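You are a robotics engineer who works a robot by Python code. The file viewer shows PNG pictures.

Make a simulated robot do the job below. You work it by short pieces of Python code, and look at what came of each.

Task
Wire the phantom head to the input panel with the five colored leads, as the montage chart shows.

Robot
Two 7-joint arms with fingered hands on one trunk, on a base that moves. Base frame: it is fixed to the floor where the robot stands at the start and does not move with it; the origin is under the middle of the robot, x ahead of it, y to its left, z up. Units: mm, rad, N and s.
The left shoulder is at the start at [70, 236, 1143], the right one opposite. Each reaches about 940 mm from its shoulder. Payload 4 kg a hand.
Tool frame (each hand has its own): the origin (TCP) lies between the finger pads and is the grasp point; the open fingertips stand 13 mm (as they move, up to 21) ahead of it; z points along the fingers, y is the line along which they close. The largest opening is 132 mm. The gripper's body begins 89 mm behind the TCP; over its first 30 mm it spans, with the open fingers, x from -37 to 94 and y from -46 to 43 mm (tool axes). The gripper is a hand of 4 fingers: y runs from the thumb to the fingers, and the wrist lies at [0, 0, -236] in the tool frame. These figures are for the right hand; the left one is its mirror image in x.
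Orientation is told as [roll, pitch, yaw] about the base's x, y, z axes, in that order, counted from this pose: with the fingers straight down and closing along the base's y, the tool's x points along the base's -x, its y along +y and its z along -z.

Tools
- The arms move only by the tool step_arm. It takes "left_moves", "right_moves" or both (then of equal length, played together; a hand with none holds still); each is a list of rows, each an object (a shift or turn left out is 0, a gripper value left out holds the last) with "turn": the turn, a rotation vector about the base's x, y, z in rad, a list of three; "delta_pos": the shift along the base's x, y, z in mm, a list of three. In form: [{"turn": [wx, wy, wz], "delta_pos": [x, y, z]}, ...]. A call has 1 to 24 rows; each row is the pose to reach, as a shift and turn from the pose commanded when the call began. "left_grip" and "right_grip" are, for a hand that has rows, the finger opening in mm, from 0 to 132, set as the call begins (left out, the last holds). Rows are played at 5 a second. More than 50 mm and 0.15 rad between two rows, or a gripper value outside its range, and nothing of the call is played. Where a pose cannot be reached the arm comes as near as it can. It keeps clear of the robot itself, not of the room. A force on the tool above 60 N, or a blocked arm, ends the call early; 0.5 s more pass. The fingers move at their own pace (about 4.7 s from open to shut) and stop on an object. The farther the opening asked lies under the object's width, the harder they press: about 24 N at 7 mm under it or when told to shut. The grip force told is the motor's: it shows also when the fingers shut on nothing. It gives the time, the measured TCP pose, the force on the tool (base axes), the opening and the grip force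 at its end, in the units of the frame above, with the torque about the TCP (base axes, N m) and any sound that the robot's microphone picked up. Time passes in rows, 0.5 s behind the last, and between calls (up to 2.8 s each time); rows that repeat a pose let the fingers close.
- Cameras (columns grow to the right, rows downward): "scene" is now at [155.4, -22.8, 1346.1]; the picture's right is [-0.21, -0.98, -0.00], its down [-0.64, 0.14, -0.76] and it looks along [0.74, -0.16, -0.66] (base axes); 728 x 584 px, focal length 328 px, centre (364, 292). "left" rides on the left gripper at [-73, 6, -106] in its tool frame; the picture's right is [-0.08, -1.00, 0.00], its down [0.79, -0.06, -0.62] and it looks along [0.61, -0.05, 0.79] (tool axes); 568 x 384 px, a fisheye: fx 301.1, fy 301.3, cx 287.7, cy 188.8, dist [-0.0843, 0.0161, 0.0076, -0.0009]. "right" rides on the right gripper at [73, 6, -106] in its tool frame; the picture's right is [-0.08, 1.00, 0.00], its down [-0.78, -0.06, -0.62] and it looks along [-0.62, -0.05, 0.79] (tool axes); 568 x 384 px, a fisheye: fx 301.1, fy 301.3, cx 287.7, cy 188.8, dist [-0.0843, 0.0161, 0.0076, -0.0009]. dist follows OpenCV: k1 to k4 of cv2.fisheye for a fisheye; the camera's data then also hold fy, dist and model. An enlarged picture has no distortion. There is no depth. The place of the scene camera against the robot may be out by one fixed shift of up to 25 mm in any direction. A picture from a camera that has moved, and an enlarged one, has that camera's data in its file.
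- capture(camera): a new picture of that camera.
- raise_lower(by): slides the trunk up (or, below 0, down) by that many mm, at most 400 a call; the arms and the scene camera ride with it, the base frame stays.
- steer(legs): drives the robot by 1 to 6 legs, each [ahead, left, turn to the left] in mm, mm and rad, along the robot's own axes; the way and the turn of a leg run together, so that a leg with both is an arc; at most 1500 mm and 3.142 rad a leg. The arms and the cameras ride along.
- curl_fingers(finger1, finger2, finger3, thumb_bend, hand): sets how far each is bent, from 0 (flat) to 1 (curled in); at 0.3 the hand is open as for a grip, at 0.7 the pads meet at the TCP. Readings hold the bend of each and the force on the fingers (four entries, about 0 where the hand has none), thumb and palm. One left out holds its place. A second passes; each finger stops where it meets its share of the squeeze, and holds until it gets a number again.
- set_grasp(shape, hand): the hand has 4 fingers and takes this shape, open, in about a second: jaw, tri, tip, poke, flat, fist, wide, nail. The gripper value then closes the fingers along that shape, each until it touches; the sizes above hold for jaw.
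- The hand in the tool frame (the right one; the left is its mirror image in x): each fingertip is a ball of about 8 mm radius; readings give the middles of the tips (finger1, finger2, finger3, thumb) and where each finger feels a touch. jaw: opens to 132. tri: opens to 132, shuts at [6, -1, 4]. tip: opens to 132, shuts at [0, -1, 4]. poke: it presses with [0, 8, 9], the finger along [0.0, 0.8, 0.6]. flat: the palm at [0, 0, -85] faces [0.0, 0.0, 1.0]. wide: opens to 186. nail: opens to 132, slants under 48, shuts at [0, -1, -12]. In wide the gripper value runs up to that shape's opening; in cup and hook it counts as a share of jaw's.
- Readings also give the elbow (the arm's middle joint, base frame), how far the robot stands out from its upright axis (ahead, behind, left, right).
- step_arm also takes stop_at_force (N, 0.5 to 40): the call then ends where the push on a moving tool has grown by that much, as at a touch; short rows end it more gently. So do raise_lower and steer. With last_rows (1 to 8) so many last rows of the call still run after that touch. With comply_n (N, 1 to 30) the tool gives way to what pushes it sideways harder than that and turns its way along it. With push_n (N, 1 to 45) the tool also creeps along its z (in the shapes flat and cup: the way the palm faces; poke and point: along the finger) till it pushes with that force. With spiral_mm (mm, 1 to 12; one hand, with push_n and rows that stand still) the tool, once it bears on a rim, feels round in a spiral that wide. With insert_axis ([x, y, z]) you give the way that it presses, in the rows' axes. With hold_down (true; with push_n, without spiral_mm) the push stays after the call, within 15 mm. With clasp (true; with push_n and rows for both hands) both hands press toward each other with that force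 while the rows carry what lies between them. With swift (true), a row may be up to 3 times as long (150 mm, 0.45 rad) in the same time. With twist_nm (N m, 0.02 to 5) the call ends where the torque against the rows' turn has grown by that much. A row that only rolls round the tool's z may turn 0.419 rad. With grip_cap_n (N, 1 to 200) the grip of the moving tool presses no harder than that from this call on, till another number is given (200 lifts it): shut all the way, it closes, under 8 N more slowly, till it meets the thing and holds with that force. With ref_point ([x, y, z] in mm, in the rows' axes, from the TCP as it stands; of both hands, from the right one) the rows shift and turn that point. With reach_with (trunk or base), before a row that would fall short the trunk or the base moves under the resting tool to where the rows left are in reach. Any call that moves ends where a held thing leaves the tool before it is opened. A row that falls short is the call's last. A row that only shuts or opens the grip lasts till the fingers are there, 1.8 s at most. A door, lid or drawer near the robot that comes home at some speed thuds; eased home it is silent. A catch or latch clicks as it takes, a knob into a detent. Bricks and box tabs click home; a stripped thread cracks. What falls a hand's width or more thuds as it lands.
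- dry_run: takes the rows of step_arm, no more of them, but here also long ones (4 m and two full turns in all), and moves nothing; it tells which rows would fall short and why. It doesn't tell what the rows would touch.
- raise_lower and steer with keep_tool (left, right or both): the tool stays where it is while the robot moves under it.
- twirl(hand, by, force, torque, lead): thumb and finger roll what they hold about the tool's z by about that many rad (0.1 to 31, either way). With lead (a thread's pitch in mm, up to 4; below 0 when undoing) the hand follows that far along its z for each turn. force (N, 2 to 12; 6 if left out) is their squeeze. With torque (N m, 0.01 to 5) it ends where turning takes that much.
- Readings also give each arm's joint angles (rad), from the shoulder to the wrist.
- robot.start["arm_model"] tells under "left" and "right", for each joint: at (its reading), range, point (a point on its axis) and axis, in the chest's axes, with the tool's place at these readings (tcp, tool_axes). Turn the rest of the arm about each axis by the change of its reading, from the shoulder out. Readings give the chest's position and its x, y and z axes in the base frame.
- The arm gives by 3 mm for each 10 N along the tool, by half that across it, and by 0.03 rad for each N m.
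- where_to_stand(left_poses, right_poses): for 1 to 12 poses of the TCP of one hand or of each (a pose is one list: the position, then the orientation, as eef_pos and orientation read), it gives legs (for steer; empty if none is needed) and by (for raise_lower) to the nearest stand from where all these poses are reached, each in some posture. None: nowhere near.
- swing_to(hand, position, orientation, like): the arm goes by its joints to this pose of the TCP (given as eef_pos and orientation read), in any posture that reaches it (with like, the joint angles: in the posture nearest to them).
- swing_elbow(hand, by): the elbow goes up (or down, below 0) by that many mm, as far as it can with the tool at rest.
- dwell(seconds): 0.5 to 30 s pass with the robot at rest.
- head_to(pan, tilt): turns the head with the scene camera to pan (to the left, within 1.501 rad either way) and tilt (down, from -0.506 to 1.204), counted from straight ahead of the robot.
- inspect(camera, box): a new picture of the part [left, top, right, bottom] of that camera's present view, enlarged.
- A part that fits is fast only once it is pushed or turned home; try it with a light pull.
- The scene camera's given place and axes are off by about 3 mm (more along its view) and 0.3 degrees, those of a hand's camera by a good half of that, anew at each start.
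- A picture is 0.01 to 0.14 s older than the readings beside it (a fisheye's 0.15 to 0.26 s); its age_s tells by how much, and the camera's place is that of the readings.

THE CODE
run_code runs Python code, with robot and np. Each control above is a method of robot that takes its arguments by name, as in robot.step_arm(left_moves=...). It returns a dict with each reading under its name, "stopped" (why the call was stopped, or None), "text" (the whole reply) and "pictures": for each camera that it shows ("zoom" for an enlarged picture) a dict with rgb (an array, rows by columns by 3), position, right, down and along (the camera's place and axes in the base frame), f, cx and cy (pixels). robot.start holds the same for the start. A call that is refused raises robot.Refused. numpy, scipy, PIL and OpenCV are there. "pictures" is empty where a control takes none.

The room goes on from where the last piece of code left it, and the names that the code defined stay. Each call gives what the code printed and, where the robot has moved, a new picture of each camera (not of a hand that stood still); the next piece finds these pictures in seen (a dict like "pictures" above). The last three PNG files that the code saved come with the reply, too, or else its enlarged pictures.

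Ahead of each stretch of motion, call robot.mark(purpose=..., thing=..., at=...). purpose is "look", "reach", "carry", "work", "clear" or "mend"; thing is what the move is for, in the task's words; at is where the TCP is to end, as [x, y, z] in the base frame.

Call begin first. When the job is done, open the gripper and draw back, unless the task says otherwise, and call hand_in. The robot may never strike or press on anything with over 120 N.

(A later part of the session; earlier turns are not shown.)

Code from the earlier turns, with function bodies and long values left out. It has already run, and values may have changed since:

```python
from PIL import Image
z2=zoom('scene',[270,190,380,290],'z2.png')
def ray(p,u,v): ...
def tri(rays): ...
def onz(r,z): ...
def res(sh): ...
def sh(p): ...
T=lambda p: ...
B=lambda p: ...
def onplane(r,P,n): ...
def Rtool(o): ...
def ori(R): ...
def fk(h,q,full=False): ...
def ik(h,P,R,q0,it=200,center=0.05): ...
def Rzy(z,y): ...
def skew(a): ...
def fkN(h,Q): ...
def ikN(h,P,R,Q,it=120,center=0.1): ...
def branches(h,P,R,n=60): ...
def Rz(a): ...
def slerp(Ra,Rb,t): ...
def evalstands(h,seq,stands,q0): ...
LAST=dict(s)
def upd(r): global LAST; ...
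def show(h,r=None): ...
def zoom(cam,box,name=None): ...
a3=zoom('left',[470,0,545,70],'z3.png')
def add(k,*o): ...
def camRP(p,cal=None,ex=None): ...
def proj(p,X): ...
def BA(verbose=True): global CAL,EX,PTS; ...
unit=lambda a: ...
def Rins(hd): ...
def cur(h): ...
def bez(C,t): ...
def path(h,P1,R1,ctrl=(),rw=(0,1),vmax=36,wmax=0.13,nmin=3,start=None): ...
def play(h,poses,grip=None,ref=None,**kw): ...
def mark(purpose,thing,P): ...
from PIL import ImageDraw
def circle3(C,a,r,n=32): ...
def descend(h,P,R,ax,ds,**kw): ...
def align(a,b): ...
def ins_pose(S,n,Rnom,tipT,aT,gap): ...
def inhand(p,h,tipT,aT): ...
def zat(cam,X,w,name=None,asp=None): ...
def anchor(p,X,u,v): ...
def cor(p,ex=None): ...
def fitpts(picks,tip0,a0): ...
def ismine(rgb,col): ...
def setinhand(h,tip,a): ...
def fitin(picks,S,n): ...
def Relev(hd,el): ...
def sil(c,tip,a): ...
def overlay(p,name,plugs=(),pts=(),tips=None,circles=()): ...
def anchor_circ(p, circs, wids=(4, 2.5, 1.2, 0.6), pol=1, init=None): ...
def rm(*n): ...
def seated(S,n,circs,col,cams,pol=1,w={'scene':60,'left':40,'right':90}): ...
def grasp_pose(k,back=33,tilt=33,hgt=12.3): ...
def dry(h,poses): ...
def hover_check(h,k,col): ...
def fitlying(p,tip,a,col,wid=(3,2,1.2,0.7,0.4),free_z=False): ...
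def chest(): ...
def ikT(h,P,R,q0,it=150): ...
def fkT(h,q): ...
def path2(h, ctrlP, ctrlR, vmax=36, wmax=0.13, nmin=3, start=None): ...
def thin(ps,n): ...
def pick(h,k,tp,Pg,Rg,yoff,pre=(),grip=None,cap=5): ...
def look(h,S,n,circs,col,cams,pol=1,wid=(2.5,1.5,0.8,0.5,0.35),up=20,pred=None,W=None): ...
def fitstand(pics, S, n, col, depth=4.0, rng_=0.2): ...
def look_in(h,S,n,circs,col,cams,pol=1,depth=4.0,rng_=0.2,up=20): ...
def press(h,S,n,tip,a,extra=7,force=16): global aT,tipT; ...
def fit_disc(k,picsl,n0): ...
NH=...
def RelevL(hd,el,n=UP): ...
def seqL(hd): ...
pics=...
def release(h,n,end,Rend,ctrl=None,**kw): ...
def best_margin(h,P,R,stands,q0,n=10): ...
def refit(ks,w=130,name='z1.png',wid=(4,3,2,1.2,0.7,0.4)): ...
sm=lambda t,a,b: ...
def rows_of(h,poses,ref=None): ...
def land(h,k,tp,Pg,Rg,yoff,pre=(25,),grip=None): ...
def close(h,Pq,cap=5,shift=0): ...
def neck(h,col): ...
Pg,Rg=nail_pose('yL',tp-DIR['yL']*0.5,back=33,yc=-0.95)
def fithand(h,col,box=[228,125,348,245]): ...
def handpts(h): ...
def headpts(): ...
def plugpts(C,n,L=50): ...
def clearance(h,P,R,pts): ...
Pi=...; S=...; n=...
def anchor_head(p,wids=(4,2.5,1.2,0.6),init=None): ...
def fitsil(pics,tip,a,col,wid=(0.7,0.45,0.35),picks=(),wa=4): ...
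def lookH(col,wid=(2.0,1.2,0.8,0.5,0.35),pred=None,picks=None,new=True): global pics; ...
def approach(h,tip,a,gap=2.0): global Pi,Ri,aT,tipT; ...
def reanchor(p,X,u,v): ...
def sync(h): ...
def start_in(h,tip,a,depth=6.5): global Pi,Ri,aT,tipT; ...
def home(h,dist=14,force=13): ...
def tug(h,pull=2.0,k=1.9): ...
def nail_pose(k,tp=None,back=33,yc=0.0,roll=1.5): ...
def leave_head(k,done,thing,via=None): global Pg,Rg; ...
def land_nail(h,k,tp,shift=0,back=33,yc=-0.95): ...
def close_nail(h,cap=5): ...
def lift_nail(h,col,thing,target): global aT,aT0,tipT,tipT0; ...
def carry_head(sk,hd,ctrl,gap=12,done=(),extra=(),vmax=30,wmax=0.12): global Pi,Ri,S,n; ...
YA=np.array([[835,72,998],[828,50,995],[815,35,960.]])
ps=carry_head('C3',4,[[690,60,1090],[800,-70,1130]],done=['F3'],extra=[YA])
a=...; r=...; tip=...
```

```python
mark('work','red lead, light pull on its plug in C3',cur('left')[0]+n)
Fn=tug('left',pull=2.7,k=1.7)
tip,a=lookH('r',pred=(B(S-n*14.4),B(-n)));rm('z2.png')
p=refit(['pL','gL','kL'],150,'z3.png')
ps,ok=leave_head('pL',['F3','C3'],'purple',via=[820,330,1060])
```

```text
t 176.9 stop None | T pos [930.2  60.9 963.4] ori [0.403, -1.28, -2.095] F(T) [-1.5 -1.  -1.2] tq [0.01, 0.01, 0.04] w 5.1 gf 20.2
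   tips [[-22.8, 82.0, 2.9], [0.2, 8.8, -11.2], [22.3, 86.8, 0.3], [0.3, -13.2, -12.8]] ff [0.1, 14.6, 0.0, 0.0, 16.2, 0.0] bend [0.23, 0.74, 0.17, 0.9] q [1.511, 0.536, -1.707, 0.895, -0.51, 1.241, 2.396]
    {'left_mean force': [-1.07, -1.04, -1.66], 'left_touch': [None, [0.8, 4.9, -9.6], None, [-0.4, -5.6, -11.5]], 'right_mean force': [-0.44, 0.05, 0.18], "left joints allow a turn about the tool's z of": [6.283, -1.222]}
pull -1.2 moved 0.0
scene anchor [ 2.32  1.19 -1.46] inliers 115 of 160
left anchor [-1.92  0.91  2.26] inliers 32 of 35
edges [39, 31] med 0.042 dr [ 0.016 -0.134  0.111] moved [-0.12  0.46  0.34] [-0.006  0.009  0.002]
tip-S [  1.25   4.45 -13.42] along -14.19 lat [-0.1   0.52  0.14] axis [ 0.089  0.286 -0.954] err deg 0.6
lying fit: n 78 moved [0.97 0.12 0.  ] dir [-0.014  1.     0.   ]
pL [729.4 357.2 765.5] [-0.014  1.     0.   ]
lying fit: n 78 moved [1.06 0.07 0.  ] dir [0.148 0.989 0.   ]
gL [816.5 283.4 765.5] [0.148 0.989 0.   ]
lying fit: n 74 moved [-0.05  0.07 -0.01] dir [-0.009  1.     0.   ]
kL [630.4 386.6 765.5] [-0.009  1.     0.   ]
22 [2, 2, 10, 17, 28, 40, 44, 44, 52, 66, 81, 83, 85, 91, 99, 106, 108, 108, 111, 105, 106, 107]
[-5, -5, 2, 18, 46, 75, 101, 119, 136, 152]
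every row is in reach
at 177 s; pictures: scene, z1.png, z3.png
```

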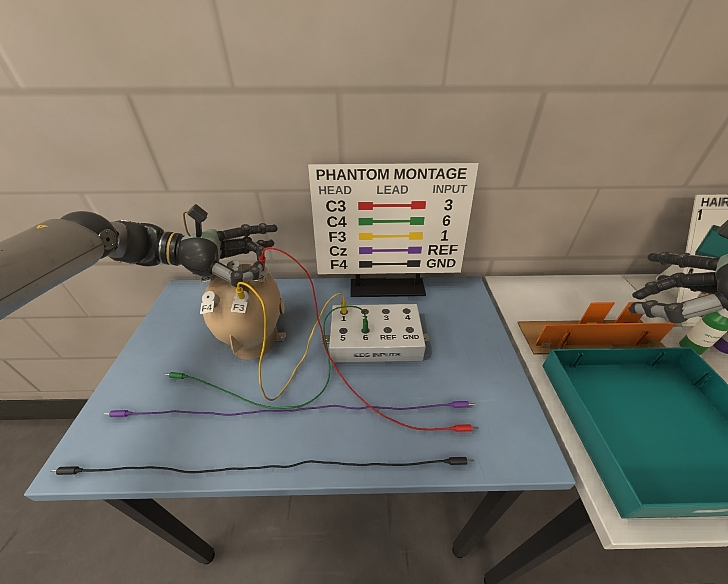

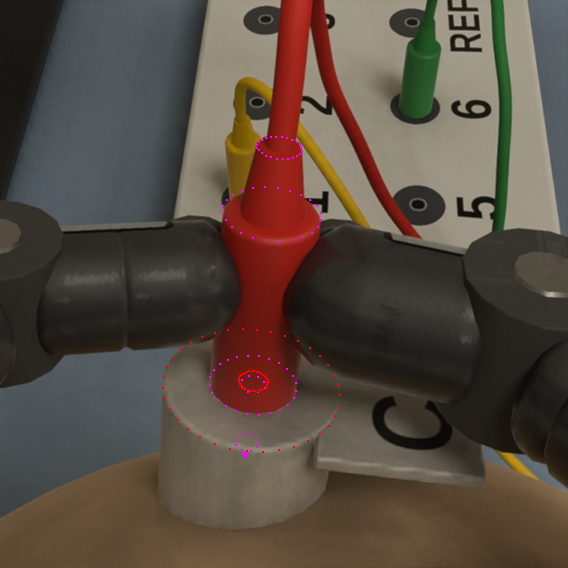

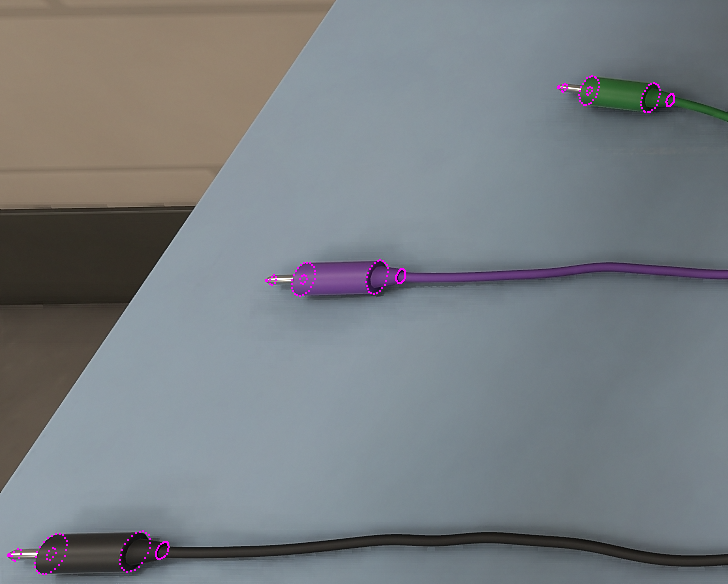

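```python
P,R=cur('left');r=play('left',[(P+n*0.8,R)]*3);Fn=T(r['left_mean force'])@n;print('pull',Fn)
tip,a=lookH('r',pred=(B(S-n*14.4),B(-n)))
if Fn<-1.8 and (tip-S)@n<-13.8:
    ps,ok=leave_head('pL',['F3','C3'],'purple',via=[820,330,1060])
    mark('reach','purple lead, head end',Pg)
    r=play('left',ps,grip=18);print(sync('left'))
    tp,aa=hover_check('left','pL','p')
    h1=zat('scene',T(PTS['Cz'])+[-30,-15,5],90);anchor_head(h1,wids=(1.5,0.9,0.6));overlay(h1,'z2.png',[(PTS[k]-B(NH[k])*14.5,B(-NH[k])) for k in('F3','C3')])
```

```text
t 177.6 stop None | T pos [930.2  60.8 963.8] ori [0.403, -1.28, -2.095] F(T) [ 0.1  0.3 -6.7] tq [-0.08, 0.03, 0.02] w 5.1 gf 19.6
   tips [[-22.8, 82.0, 2.9], [0.2, 8.8, -11.2], [22.3, 86.8, 0.3], [0.3, -13.2, -12.8]] ff [0.0, 15.2, 0.0, 0.0, 15.8, 0.0] bend [0.23, 0.74, 0.17, 0.9] q [1.511, 0.539, -1.703, 0.902, -0.511, 1.234, 2.396]
    {'left_mean force': [0.05, 0.48, -5.06], 'left_touch': [None, [0.2, 4.4, -10.2], None, [-0.1, -5.8, -10.7]], 'right_mean force': [0.19, -0.29, 0.08], "left joints allow a turn about the tool's z of": [6.283, -1.396]}
pull -4.967151208435635
scene anchor [ 2.38  1.15 -1.51] inliers 116 of 151
left anchor [-1.82  0.92  2.07] inliers 32 of 38
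edges [36, 31] med 0.054 dr [-0.037 -0.135  0.173] moved [-0.08 -0.17 -0.46] [-0.008 -0.012 -0.004]
tip-S [  1.29   3.82 -14.23] along -14.79 lat [-0.12 -0.28 -0.09] axis [ 0.087  0.265 -0.96 ] err deg 0.9
22 [3, 3, 10, 17, 28, 40, 44, 44, 52, 66, 81, 83, 85, 91, 99, 106, 108, 108, 111, 105, 106, 107]
[-5, -5, 2, 18, 47, 76, 101, 119, 136, 152]
every row is in reach
t 184.8 stop None | T pos [730.  324.3 785.7] ori [0.02, -0.004, -1.76] F(T) [ 0.1 -0.2 -0.6] tq [0.0, 0.0, -0.02] w 18.5 gf 0.0
   tips [[-23.7, 101.7, -12.3], [-0.1, 17.4, -11.1], [23.7, 101.5, -11.8], [1.0, -19.2, -11.9]] ff [0.1, 0.0, 0.1, 0.1, 0.0, 0.0] bend [0.02, 0.7, 0.01, 0.54] q [1.888, 0.909, -2.196, 1.641, -1.166, 0.162, 2.096]
    {"left joints allow a turn about the tool's z of": [5.061, -0.873]}
[-0.555 -1.118  1.31 ]
lying fit: n 79 moved [ 2.36  3.91 -2.35] dir [-0.012  1.     0.   ]
scene anchor [ 1.15  0.47 -0.28] inliers 248 of 285
at 185 s; pictures: scene, left, z1.png, z2.png
```

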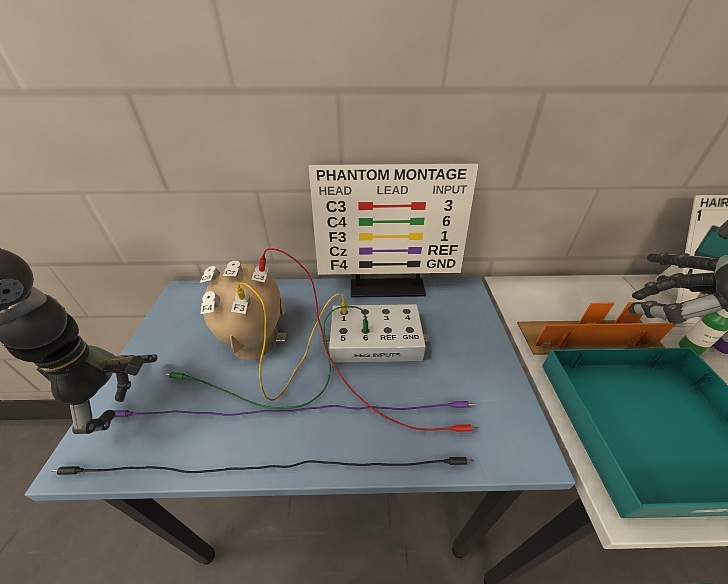

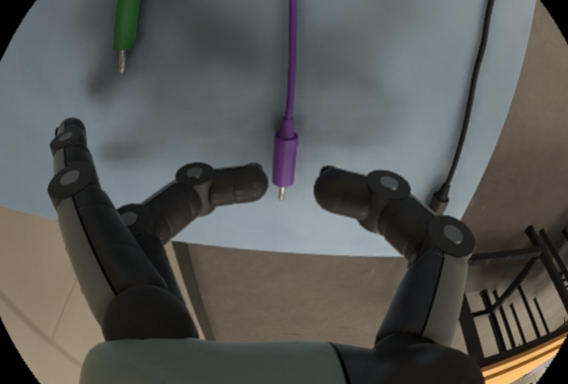

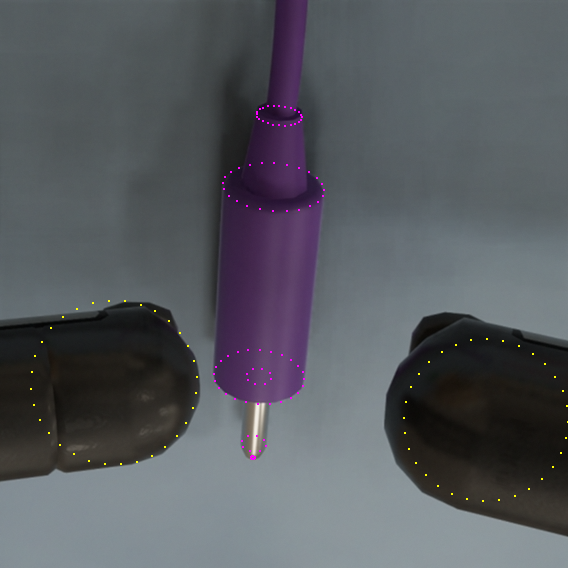

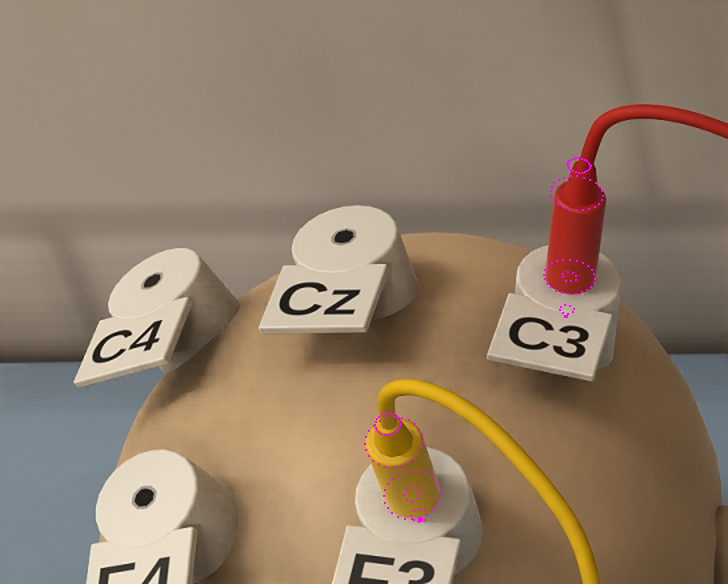

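```python
def tug(h,pull=2.7,k=1.7):
    P,R=cur(h);F=T(LAST[h+'_mean force']);Fn=F@n;d=n*(Fn+pull)/k+(F-n*Fn)*0.25
    r=play(h,[(P+d*f,R) for f in(0.35,0.7,0.9,1,1,1,1,1)]);Fn=T(r[h+'_mean force'])@n;Fe=T(r[h+'_force'])@n;print('pull mean',Fn.round(1),'end',Fe.round(1),'moved',((cur(h)[0]-P)@n).round(1));return Fe
r=land_nail('left','pL',tp,shift=-1.5)
if cur('left')[0][2]<759.2:
    r=close_nail('left');b1=zoom('left',[228,125,348,245],'z2.png')
    if r['left_width']>6:
        r=lift_nail('left','p','purple lead, head end to Cz',T(PTS['Cz'])+NH['Cz']*21)
        RA=np.array([[924,50,1005],[915,20,1005],[900,-10,985.]])
        ps=carry_head('Cz',18,[[700,80,1090],[790,0,1150]],done=['F3','C3'],extra=[YA,RA])
```

```text
t 187.9 stop stopped in row 12 (left hand): the force on the tool changed by as much as was asked; the commanded pose now lies on the row's line, as far along as the tool got | T pos [733.3 329.1 756.7] ori [0.029, -0.005, -1.75] F(T) [ 0.3 -0.1  0.9] tq [0.01, 0.02, 0.04] w 18.8 gf 0.0
   tips [[-23.7, 101.7, -12.3], [-0.1, 17.4, -11.1], [23.7, 101.5, -11.8], [0.3, -18.2, -13.0]] ff [0.1, 0.0, 0.0, 0.0, 1.2, 0.1] bend [0.02, 0.7, 0.01, 0.54] q [1.812, 0.906, -2.175, 1.599, -1.126, 0.127, 2.077]
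    {'left_touch': [None, None, None, [-0.2, -18.7, -3.8]], "left joints allow a turn about the tool's z of": [5.236, -0.873], 'stopped in row 12 (left hand)': "the force on the tool changed by as much as was asked; the commanded pose now lies on the row's line, as far along as the tool got"}
err [-1.3 -2.4  0.8]
t 190.4 stop None | T pos [734.7 328.9 758.5] ori [0.04, -0.005, -1.748] F(T) [2.1 0.  3.1] tq [-0.05, -0.28, -0.02] w 6.8 gf 4.9
   tips [[-22.4, 94.4, -5.5], [-0.9, 10.6, -10.4], [23.2, 95.1, -6.6], [0.2, -13.9, -13.1]] ff [1.6, 3.9, 1.5, 0.1, 4.0, 0.0] bend [0.09, 0.73, 0.08, 0.89] q [1.81, 0.913, -2.171, 1.604, -1.115, 0.117, 2.075]
    {'left_mean force': [1.48, -0.43, 3.41], 'left_touch': [[-23.3, 93.4, -0.3], [-0.3, 4.8, -10.1], [22.9, 94.9, 0.7], [-0.2, -7.1, -10.9]], 'right_mean force': [0.34, -0.22, -0.23], "left joints allow a turn about the tool's z of": [5.236, -0.873]}
t 192.3 stop None | T pos [733.5 328.8 791.6] ori [0.027, -0.003, -1.75] F(T) [-0.1  0.2 -0.9] tq [0.01, 0.0, 0.0] w 5.0 gf 19.7
   tips [[-22.4, 78.0, 4.2], [0.1, 8.9, -10.6], [22.7, 85.7, 1.1], [-0.1, -13.4, -13.0]] ff [0.0, 15.2, 0.0, 0.1, 15.9, 0.0] bend [0.26, 0.74, 0.17, 0.9] q [1.869, 0.923, -2.145, 1.623, -1.199, 0.152, 2.077]
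    {'left_touch': [None, [-0.2, 4.8, -9.7], None, [-0.6, -5.9, -11.1]], "left joints allow a turn about the tool's z of": [5.061, -0.873]}
edges [59] med 0.031 dr [0.048 0.032 0.04 ] moved [-0.28 -1.98 -0.48] [0.004 0.    0.003]
(array([32.528, -0.823, -6.722]), array([ 1.   ,  0.004, -0.003]))
23 [([733, 328, 802], 106), ([733, 325, 823], 104), ([732, 315, 854], 106), ([731, 302, 882], 97), ([731, 285, 909], 91), ([731, 266, 934], 78), ([731, 245, 958], 69), ([733, 224, 980], 70), ([736, 202, 1001], 80), ([741, 180, 1021], 83), ([747, 159, 1040], 78), ([755, 138, 1057], 82), ([766, 120, 1072], 82), ([779, 104, 1084], 84), ([795, 92, 1094], 91), ([814, 84, 1100], 92), ([836, 82, 1101], 85), ([859, 85, 1096], 82), ([883, 93, 1084], 72), ([904, 104, 1064], 61), ([919, 113, 1038], 53), ([925, 116, 1017], 40), ([927, 116, 1007], 31)]
every row is in reach
at 192 s; pictures: scene, left, z2.png, z1.png
```

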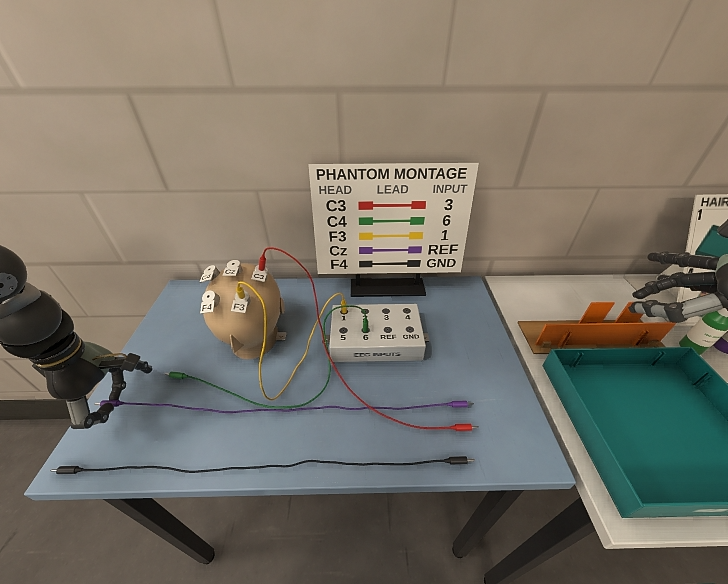

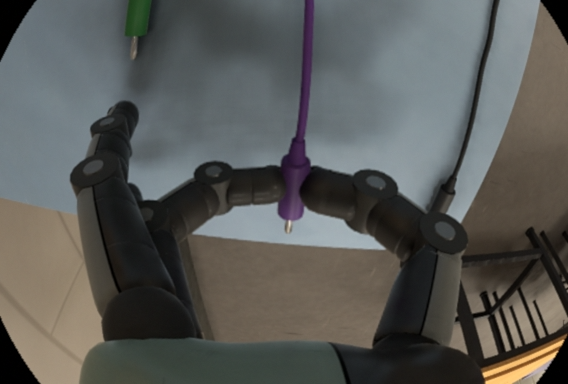

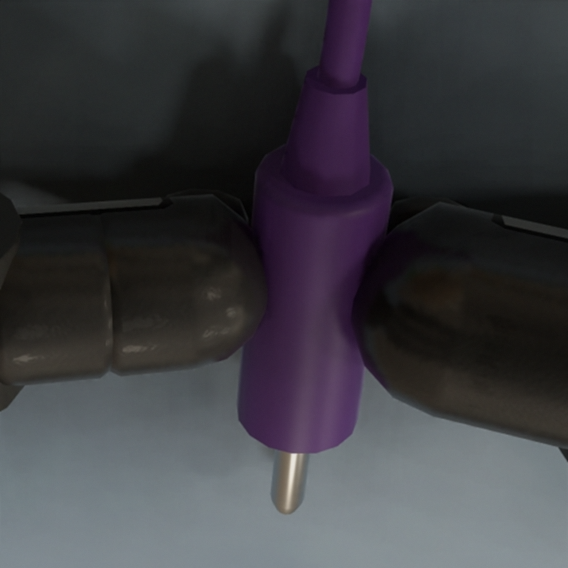

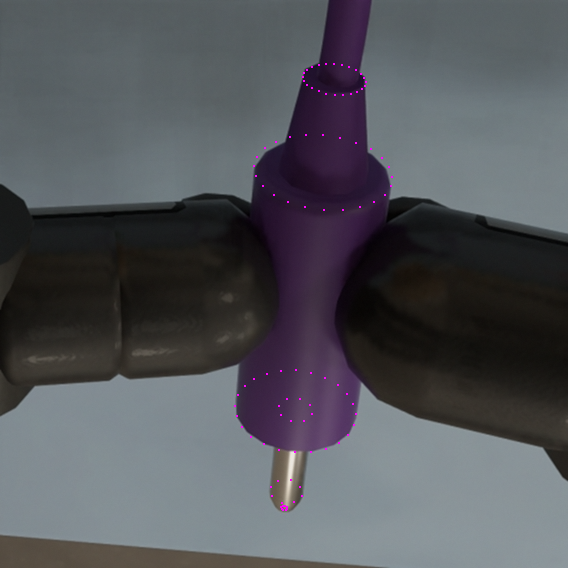

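```python
r=play('left',ps);print(sync('left'),Pi-cur('left')[0])
if r['stopped'] is None: tip,a=lookH('p')
```

```text
t 197.4 stop None | T pos [ 927.   117.6 1005.6] ori [1.91, -1.474, 2.925] F(T) [-0.5 -0.7  0. ] tq [0.01, 0.01, 0.0] w 5.0 gf 19.9
   tips [[-22.4, 78.0, 4.2], [0.1, 8.9, -10.6], [23.0, 86.5, 0.2], [-0.1, -13.4, -13.0]] ff [0.0, 15.2, 0.0, 0.0, 16.1, 0.0] bend [0.27, 0.74, 0.17, 0.9] q [1.244, 0.778, -1.363, 1.14, -0.202, 1.096, 2.672]
    {'left_touch': [None, [0.3, 5.1, -11.4], None, [0.2, -5.9, -11.0]], "left joints allow a turn about the tool's z of": [6.283, -1.222]}
[ 0.532 -1.857  0.104] [-0.972  0.624  1.205]
scene anchor [ 1.33  0.65 -0.46] inliers 161 of 198
left anchor [-1.93  1.5   1.4 ] inliers 59 of 67
edges [52, 64] med 0.042 dr [0.001 0.013 0.059] moved [-0.55  0.2  -0.38] [-0.003  0.009 -0.   ]
tip-S [-2.75  1.13 11.76] along 11.98 lat [-1.55  1.13 -0.16] axis [ 0.096  0.011 -0.995] err deg 0.7
at 198 s; pictures: scene, left, z1.png, z2.png
```

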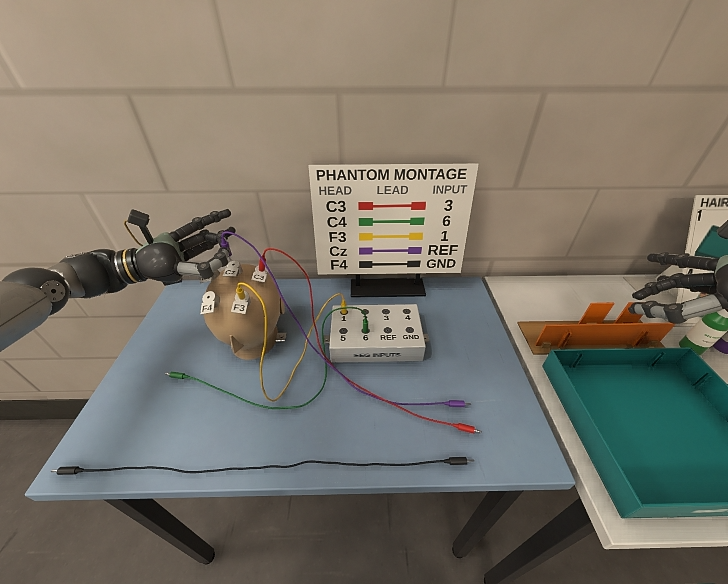

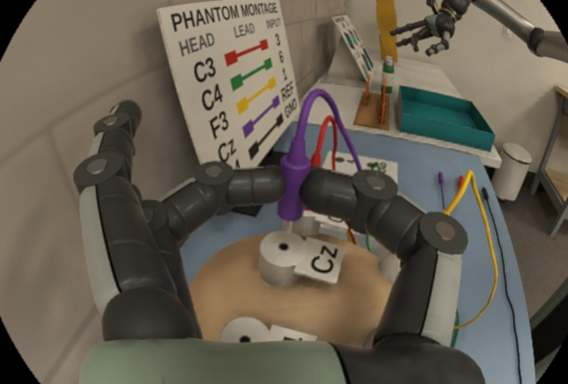

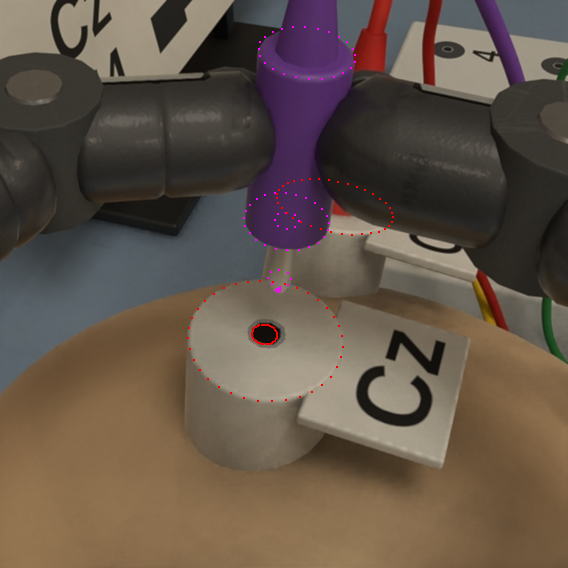

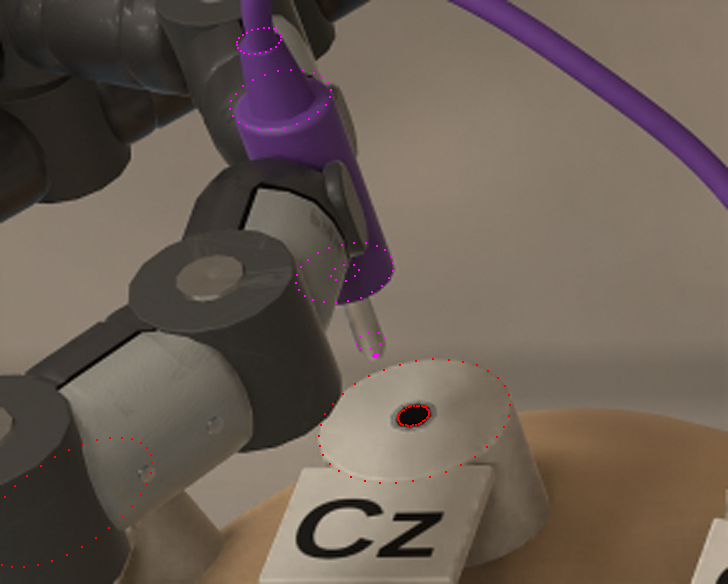

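```python
r=approach('left',tip,a,gap=2.2);print(sync('left'))
tip,a=lookH('p')
```

```text
t 198.7 stop None | T pos [927.1 116.6 996. ] ori [1.989, -1.476, 2.844] F(T) [-0.6 -0.  -0.8] tq [0.0, 0.0, -0.02] w 5.0 gf 19.5
   tips [[-22.4, 78.0, 4.2], [0.1, 8.9, -10.6], [23.0, 86.5, 0.2], [-0.1, -13.4, -13.0]] ff [0.0, 15.0, 0.0, 0.0, 16.1, 0.0] bend [0.27, 0.74, 0.17, 0.9] q [1.227, 0.766, -1.36, 1.117, -0.197, 1.108, 2.663]
    {'left_touch': [None, [-0.3, 4.9, -9.5], None, [-0.2, -7.0, -10.8]], "left joints allow a turn about the tool's z of": [6.283, -1.396]}
[ 2.848 -1.646  0.223]
[ 0.946 -0.964  0.084]
scene anchor [ 1.61  0.69 -0.65] inliers 142 of 186
left anchor [-0.81  0.38  2.38] inliers 52 of 56
edges [48, 50] med 0.083 dr [-0.027  0.007  0.011] moved [-0.4   1.2   0.34] [0.    0.003 0.   ]
tip-S [-1.04  0.65  3.79] along 3.88 lat [-0.65  0.65 -0.07] axis [ 0.097 -0.003 -0.995] err deg 0.2
at 199 s; pictures: scene, left, z1.png, z2.png
```

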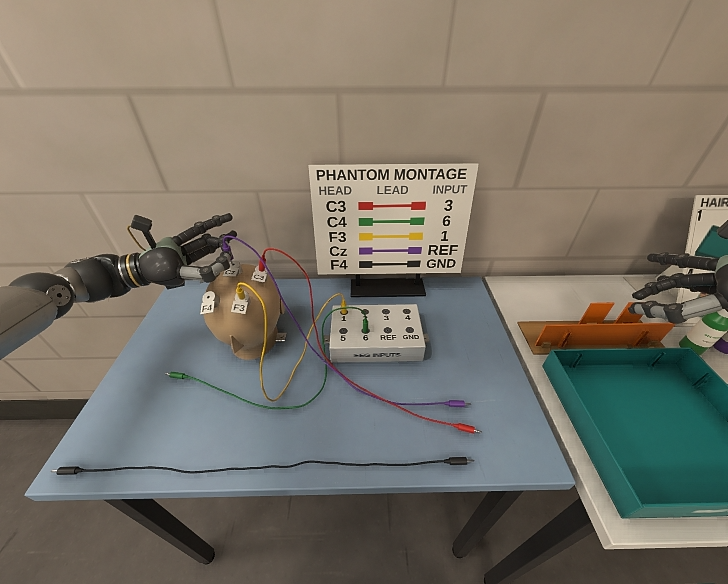

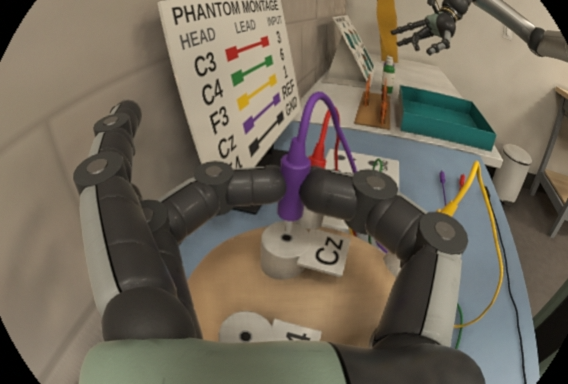

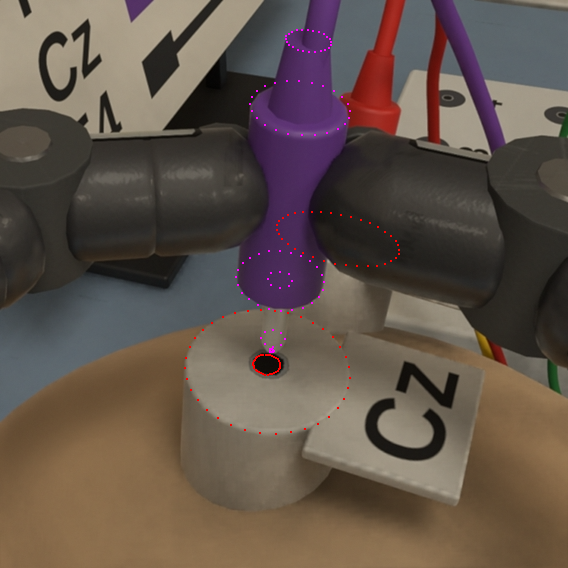

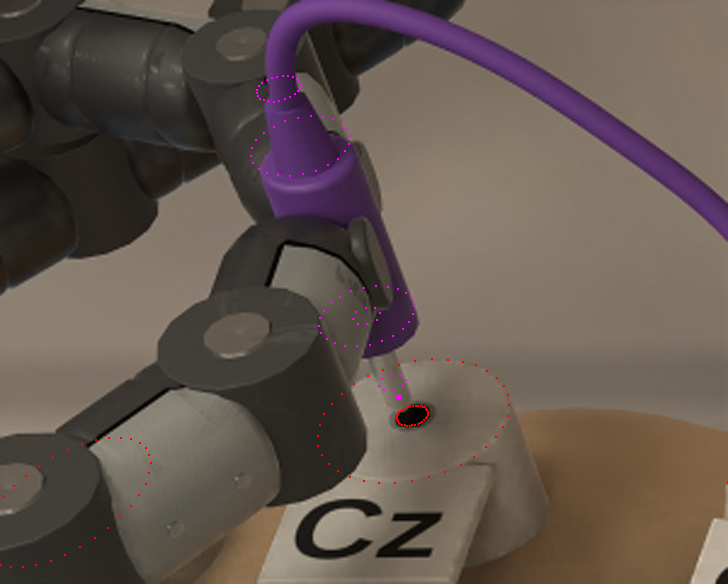

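```python
tb,ab=fitpts([(pics[0],0,272,354),(pics[0],51,308,41),(pics[0],42,300,108),(pics[1],0,403,408),(pics[1],51,285,103),(pics[1],42,307,162)],B(tip),B(a))
tip,a=lookH('p',pred=(tb,ab),picks=[(0,0,272,354),(1,0,403,408),(1,42,307,162)],new=False,wid=(0.6,0.4))
def finish(h,col,thing,lk):
    global tip,a,r
    mark('work',thing+', press its plug in',cur(h)[0]-n*((tip-S)@n+14))
    r=start_in(h,tip,unit(a-n))
    tip,a=lk(col,pred=(B(S-n*4.5),B(-n)))
    if (Pi-cur(h)[0])@n>2.8 and (tip-S)@n<-3.2 and r['stopped'] is None and T(r[h+'_mean force'])@n<6:
        r=home(h);tip,a=lk(col,pred=(B(S-n*14),B(-n)))
        if r.get('heard')=='snap' and r['stopped'] is None:
            mark('work',thing+', light pull on its plug',cur(h)[0]+n)
            tug(h);tip,a=lk(col,pred=(B(S-n*14.2),B(-n)))
e=tip-S
if np.linalg.norm(e-n*(e@n))<1.3: finish('left','p','purple lead at Cz',lookH)
```

```text
pick res [0.28 0.88 0.79 0.35 0.68 0.91]
edges [34, 68] med 0.075 dr [-0.032  0.016  0.067] moved [ 0.32  0.4  -0.86] [ 0.005 -0.002  0.   ]
tip-S [-0.86  0.64  1.66] along 1.74 lat [-0.68  0.64 -0.07] axis [ 0.102  0.002 -0.995] err deg 0.1
t 200.9 stop None | T pos [929.5 116.8 990.1] ori [1.983, -1.477, 2.85] F(T) [-0.9 -0.7  3.6] tq [0.05, 0.03, 0.03] w 5.0 gf 19.6
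   tips [[-22.4, 78.0, 4.2], [0.1, 8.9, -10.6], [23.0, 86.5, 0.2], [-0.1, -13.4, -13.0]] ff [0.0, 15.1, 0.1, 0.0, 16.7, 0.0] bend [0.27, 0.74, 0.17, 0.9] q [1.222, 0.75, -1.365, 1.093, -0.197, 1.117, 2.653]
    {'left_mean force': [-0.94, 0.54, 2.6], 'left_touch': [None, [0.4, 4.9, -9.5], None, [-0.7, -6.0, -10.5]], 'right_mean force': [0.36, 0.09, 0.02], "left joints allow a turn about the tool's z of": [6.283, -1.396]}
hand depth 4.0 Fn 2.7 Flat [-0.8  0.3 -0.1]
scene anchor [ 1.71  0.88 -0.71] inliers 137 of 177
left anchor [ 0.01  0.93 -0.12] inliers 41 of 49
edges [57, 67] med 0.047 dr [-0.037  0.026  0.052] moved [-0.27 -0.18 -0.07] [-0.02   0.004 -0.002]
tip-S [ 0.18 -0.18 -4.55] along -4.54 lat [-0.27 -0.18 -0.03] axis [ 0.08   0.004 -0.997] err deg 1.2
t 203.5 stop None | T pos [930.2 116.3 978. ] ori [2.041, -1.472, 2.791] F(T) [-2.7  1.2  8.7] tq [0.11, 0.0, 0.02] w 5.0 gf 20.0
   tips [[-22.4, 78.0, 4.2], [0.1, 8.9, -10.6], [23.0, 86.5, 0.2], [-0.1, -13.4, -13.0]] ff [0.0, 15.5, 0.1, 0.0, 17.0, 0.1] bend [0.27, 0.74, 0.17, 0.9] q [1.204, 0.733, -1.363, 1.063, -0.19, 1.134, 2.637]
    {'left_mean force': [-1.59, 0.78, 8.65], 'left_touch': [None, [0.1, 5.8, -9.4], None, [-0.3, -5.9, -10.8]], 'right_mean force': [-0.27, 0.42, -0.11], "left joints allow a turn about the tool's z of": [6.283, -1.396], 'heard': 'snap'}
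moved 12.4 Fn 8.8 Flat [-0.8  0.5 -0.1] heard snap
scene anchor [ 1.75  0.79 -0.73] inliers 156 of 201
left anchor [-1.65 -0.26  1.43] inliers 28 of 31
edges [44, 53] med 0.06 dr [-0.015  0.     0.094] moved [-0.54 -0.2  -0.31] [-0.009 -0.002 -0.001]
tip-S [  0.86  -0.2  -14.24] along -14.25 lat [-0.57 -0.2  -0.06] axis [ 0.091 -0.002 -0.996] err deg 0.5
t 205.2 stop None | T pos [931.3 115.1 979.5] ori [2.07, -1.475, 2.762] F(T) [ 1.5 -0.2 -2.4] tq [-0.04, 0.03, -0.03] w 4.9 gf 20.0
   tips [[-22.4, 78.0, 4.2], [0.1, 8.9, -10.6], [23.0, 86.5, 0.2], [-0.1, -13.4, -13.0]] ff [0.1, 15.8, 0.1, 0.0, 16.0, 0.0] bend [0.27, 0.74, 0.17, 0.9] q [1.203, 0.742, -1.356, 1.079, -0.194, 1.126, 2.641]
    {'left_mean force': [0.51, 0.27, -2.08], 'left_touch': [None, [0.4, 4.6, -9.8], None, [0.6, -5.3, -11.0]], 'right_mean force': [-0.04, 0.0, 0.19], "left joints allow a turn about the tool's z of": [6.283, -1.396]}
pull mean -2.1 end -2.5 moved 1.4
scene anchor [ 1.71  0.82 -0.8 ] inliers 158 of 196
left anchor [-2.05  0.92  0.4 ] inliers 30 of 33
edges [44, 53] med 0.052 dr [-0.07  -0.191  0.106] moved [-0.45 -0.2  -0.2 ] [-0.005  0.    -0.001]
tip-S [  0.97  -0.2  -14.33] along -14.36 lat [-0.47 -0.2  -0.05] axis [ 0.095  0.    -0.996] err deg 0.3
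at 205 s; pictures: scene, left, z1.png, z2.png
```

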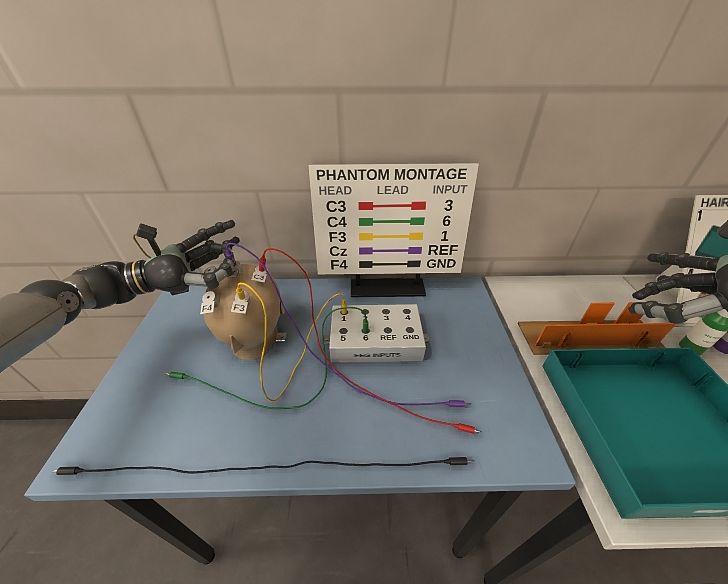

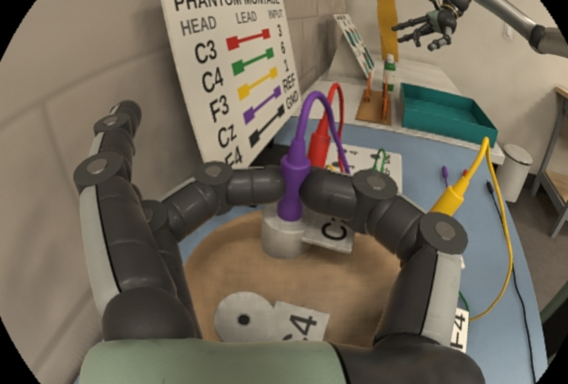

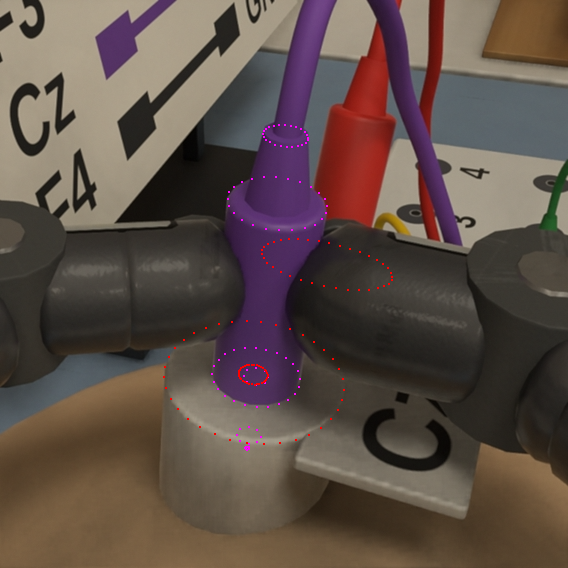

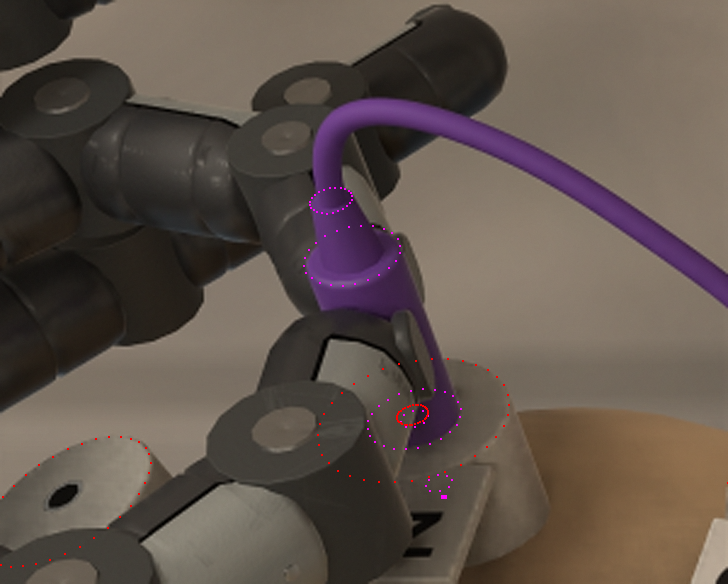

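```python
h2=zat('scene',np.array([880,140,850.]),170)
def draw_pts(p,X,name,col=(0,255,255)):
    c=cor(p);im=Image.fromarray(p['rgb']).convert('RGB');d=ImageDraw.Draw(im)
    for u,v in proj(c,np.array([B(x) for x in X])): d.point([u,v],fill=col)
    im.save(name)
def ell_sil(p,C,abc):
    o=(T(cor(p)['position'])-C)/abc;D=np.linalg.norm(o);return C+circle3(o/D**2,o,np.sqrt(1-1/D**2),200)*abc
C_=np.array([925,122,870.]);abc=np.array([100,77,75.])
h3=zoom('left',[150,200,430,380])
for p,nm in((h2,'z1.png'),(z2,'z2.png'),(a3,'z3.png')): draw_pts(p,ell_sil(p,C_,abc),nm)
```

```text
at 205 s; pictures: z1.png, z2.png, z3.png
```

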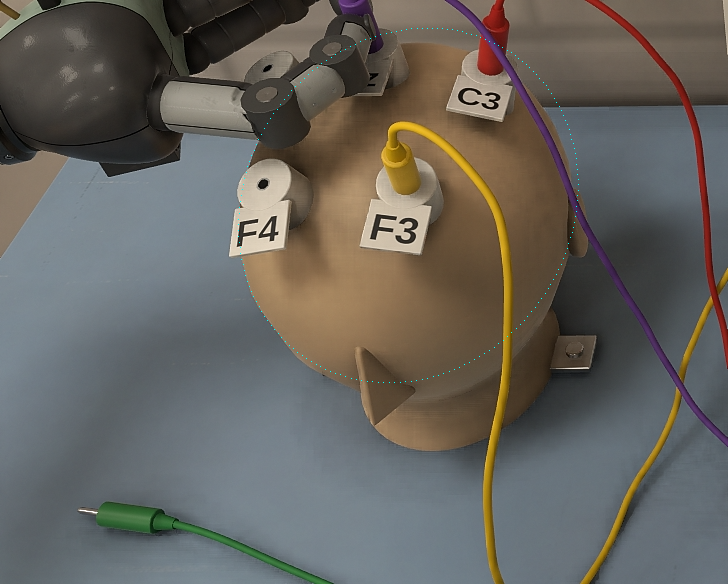

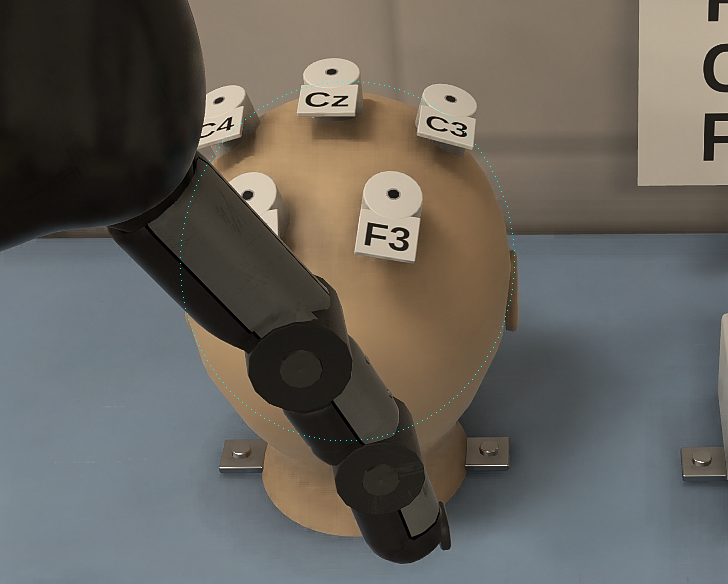

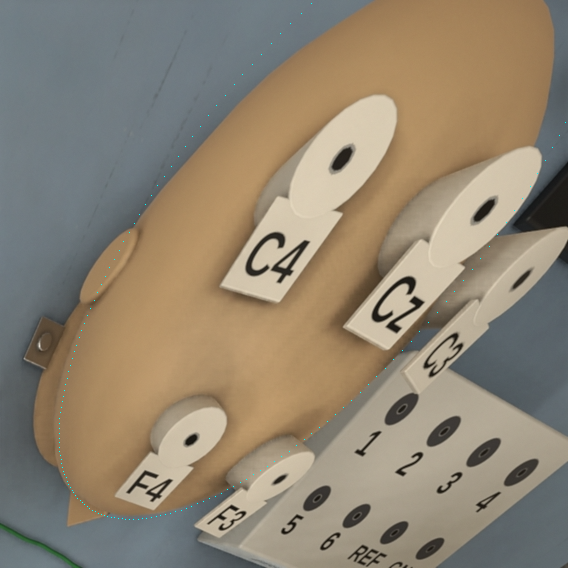

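```python
import inspect as _i
print(cur('left'))
```

```text
(array([931.254, 115.141, 979.5  ]), array([[ 0.094,  0.947,  0.306],
       [-0.018,  0.309, -0.951],
       [-0.995,  0.084,  0.046]]))
at 205 s; pictures: none, as the robot has not moved
```

```python
from PIL import Image
r=robot.capture(camera='scene');Image.fromarray(r['pictures']['scene']['rgb']).resize((1456,1168)).save('s.png')
refit(['gL'],w=150,name='z1.png');refit(['kL'],w=150,name='z2.png')
```

```text
lying fit: n 77 moved [ 1.34 -0.2   0.  ] dir [0.173 0.985 0.   ]
gL [817.9 283.2 765.5] [0.173 0.985 0.   ]
lying fit: n 77 moved [ 0.08  0.02 -0.  ] dir [-0.007  1.     0.   ]
kL [630.5 386.6 765.5] [-0.007  1.     0.   ]
at 205 s; pictures: s.png, z1.png, z2.png
```

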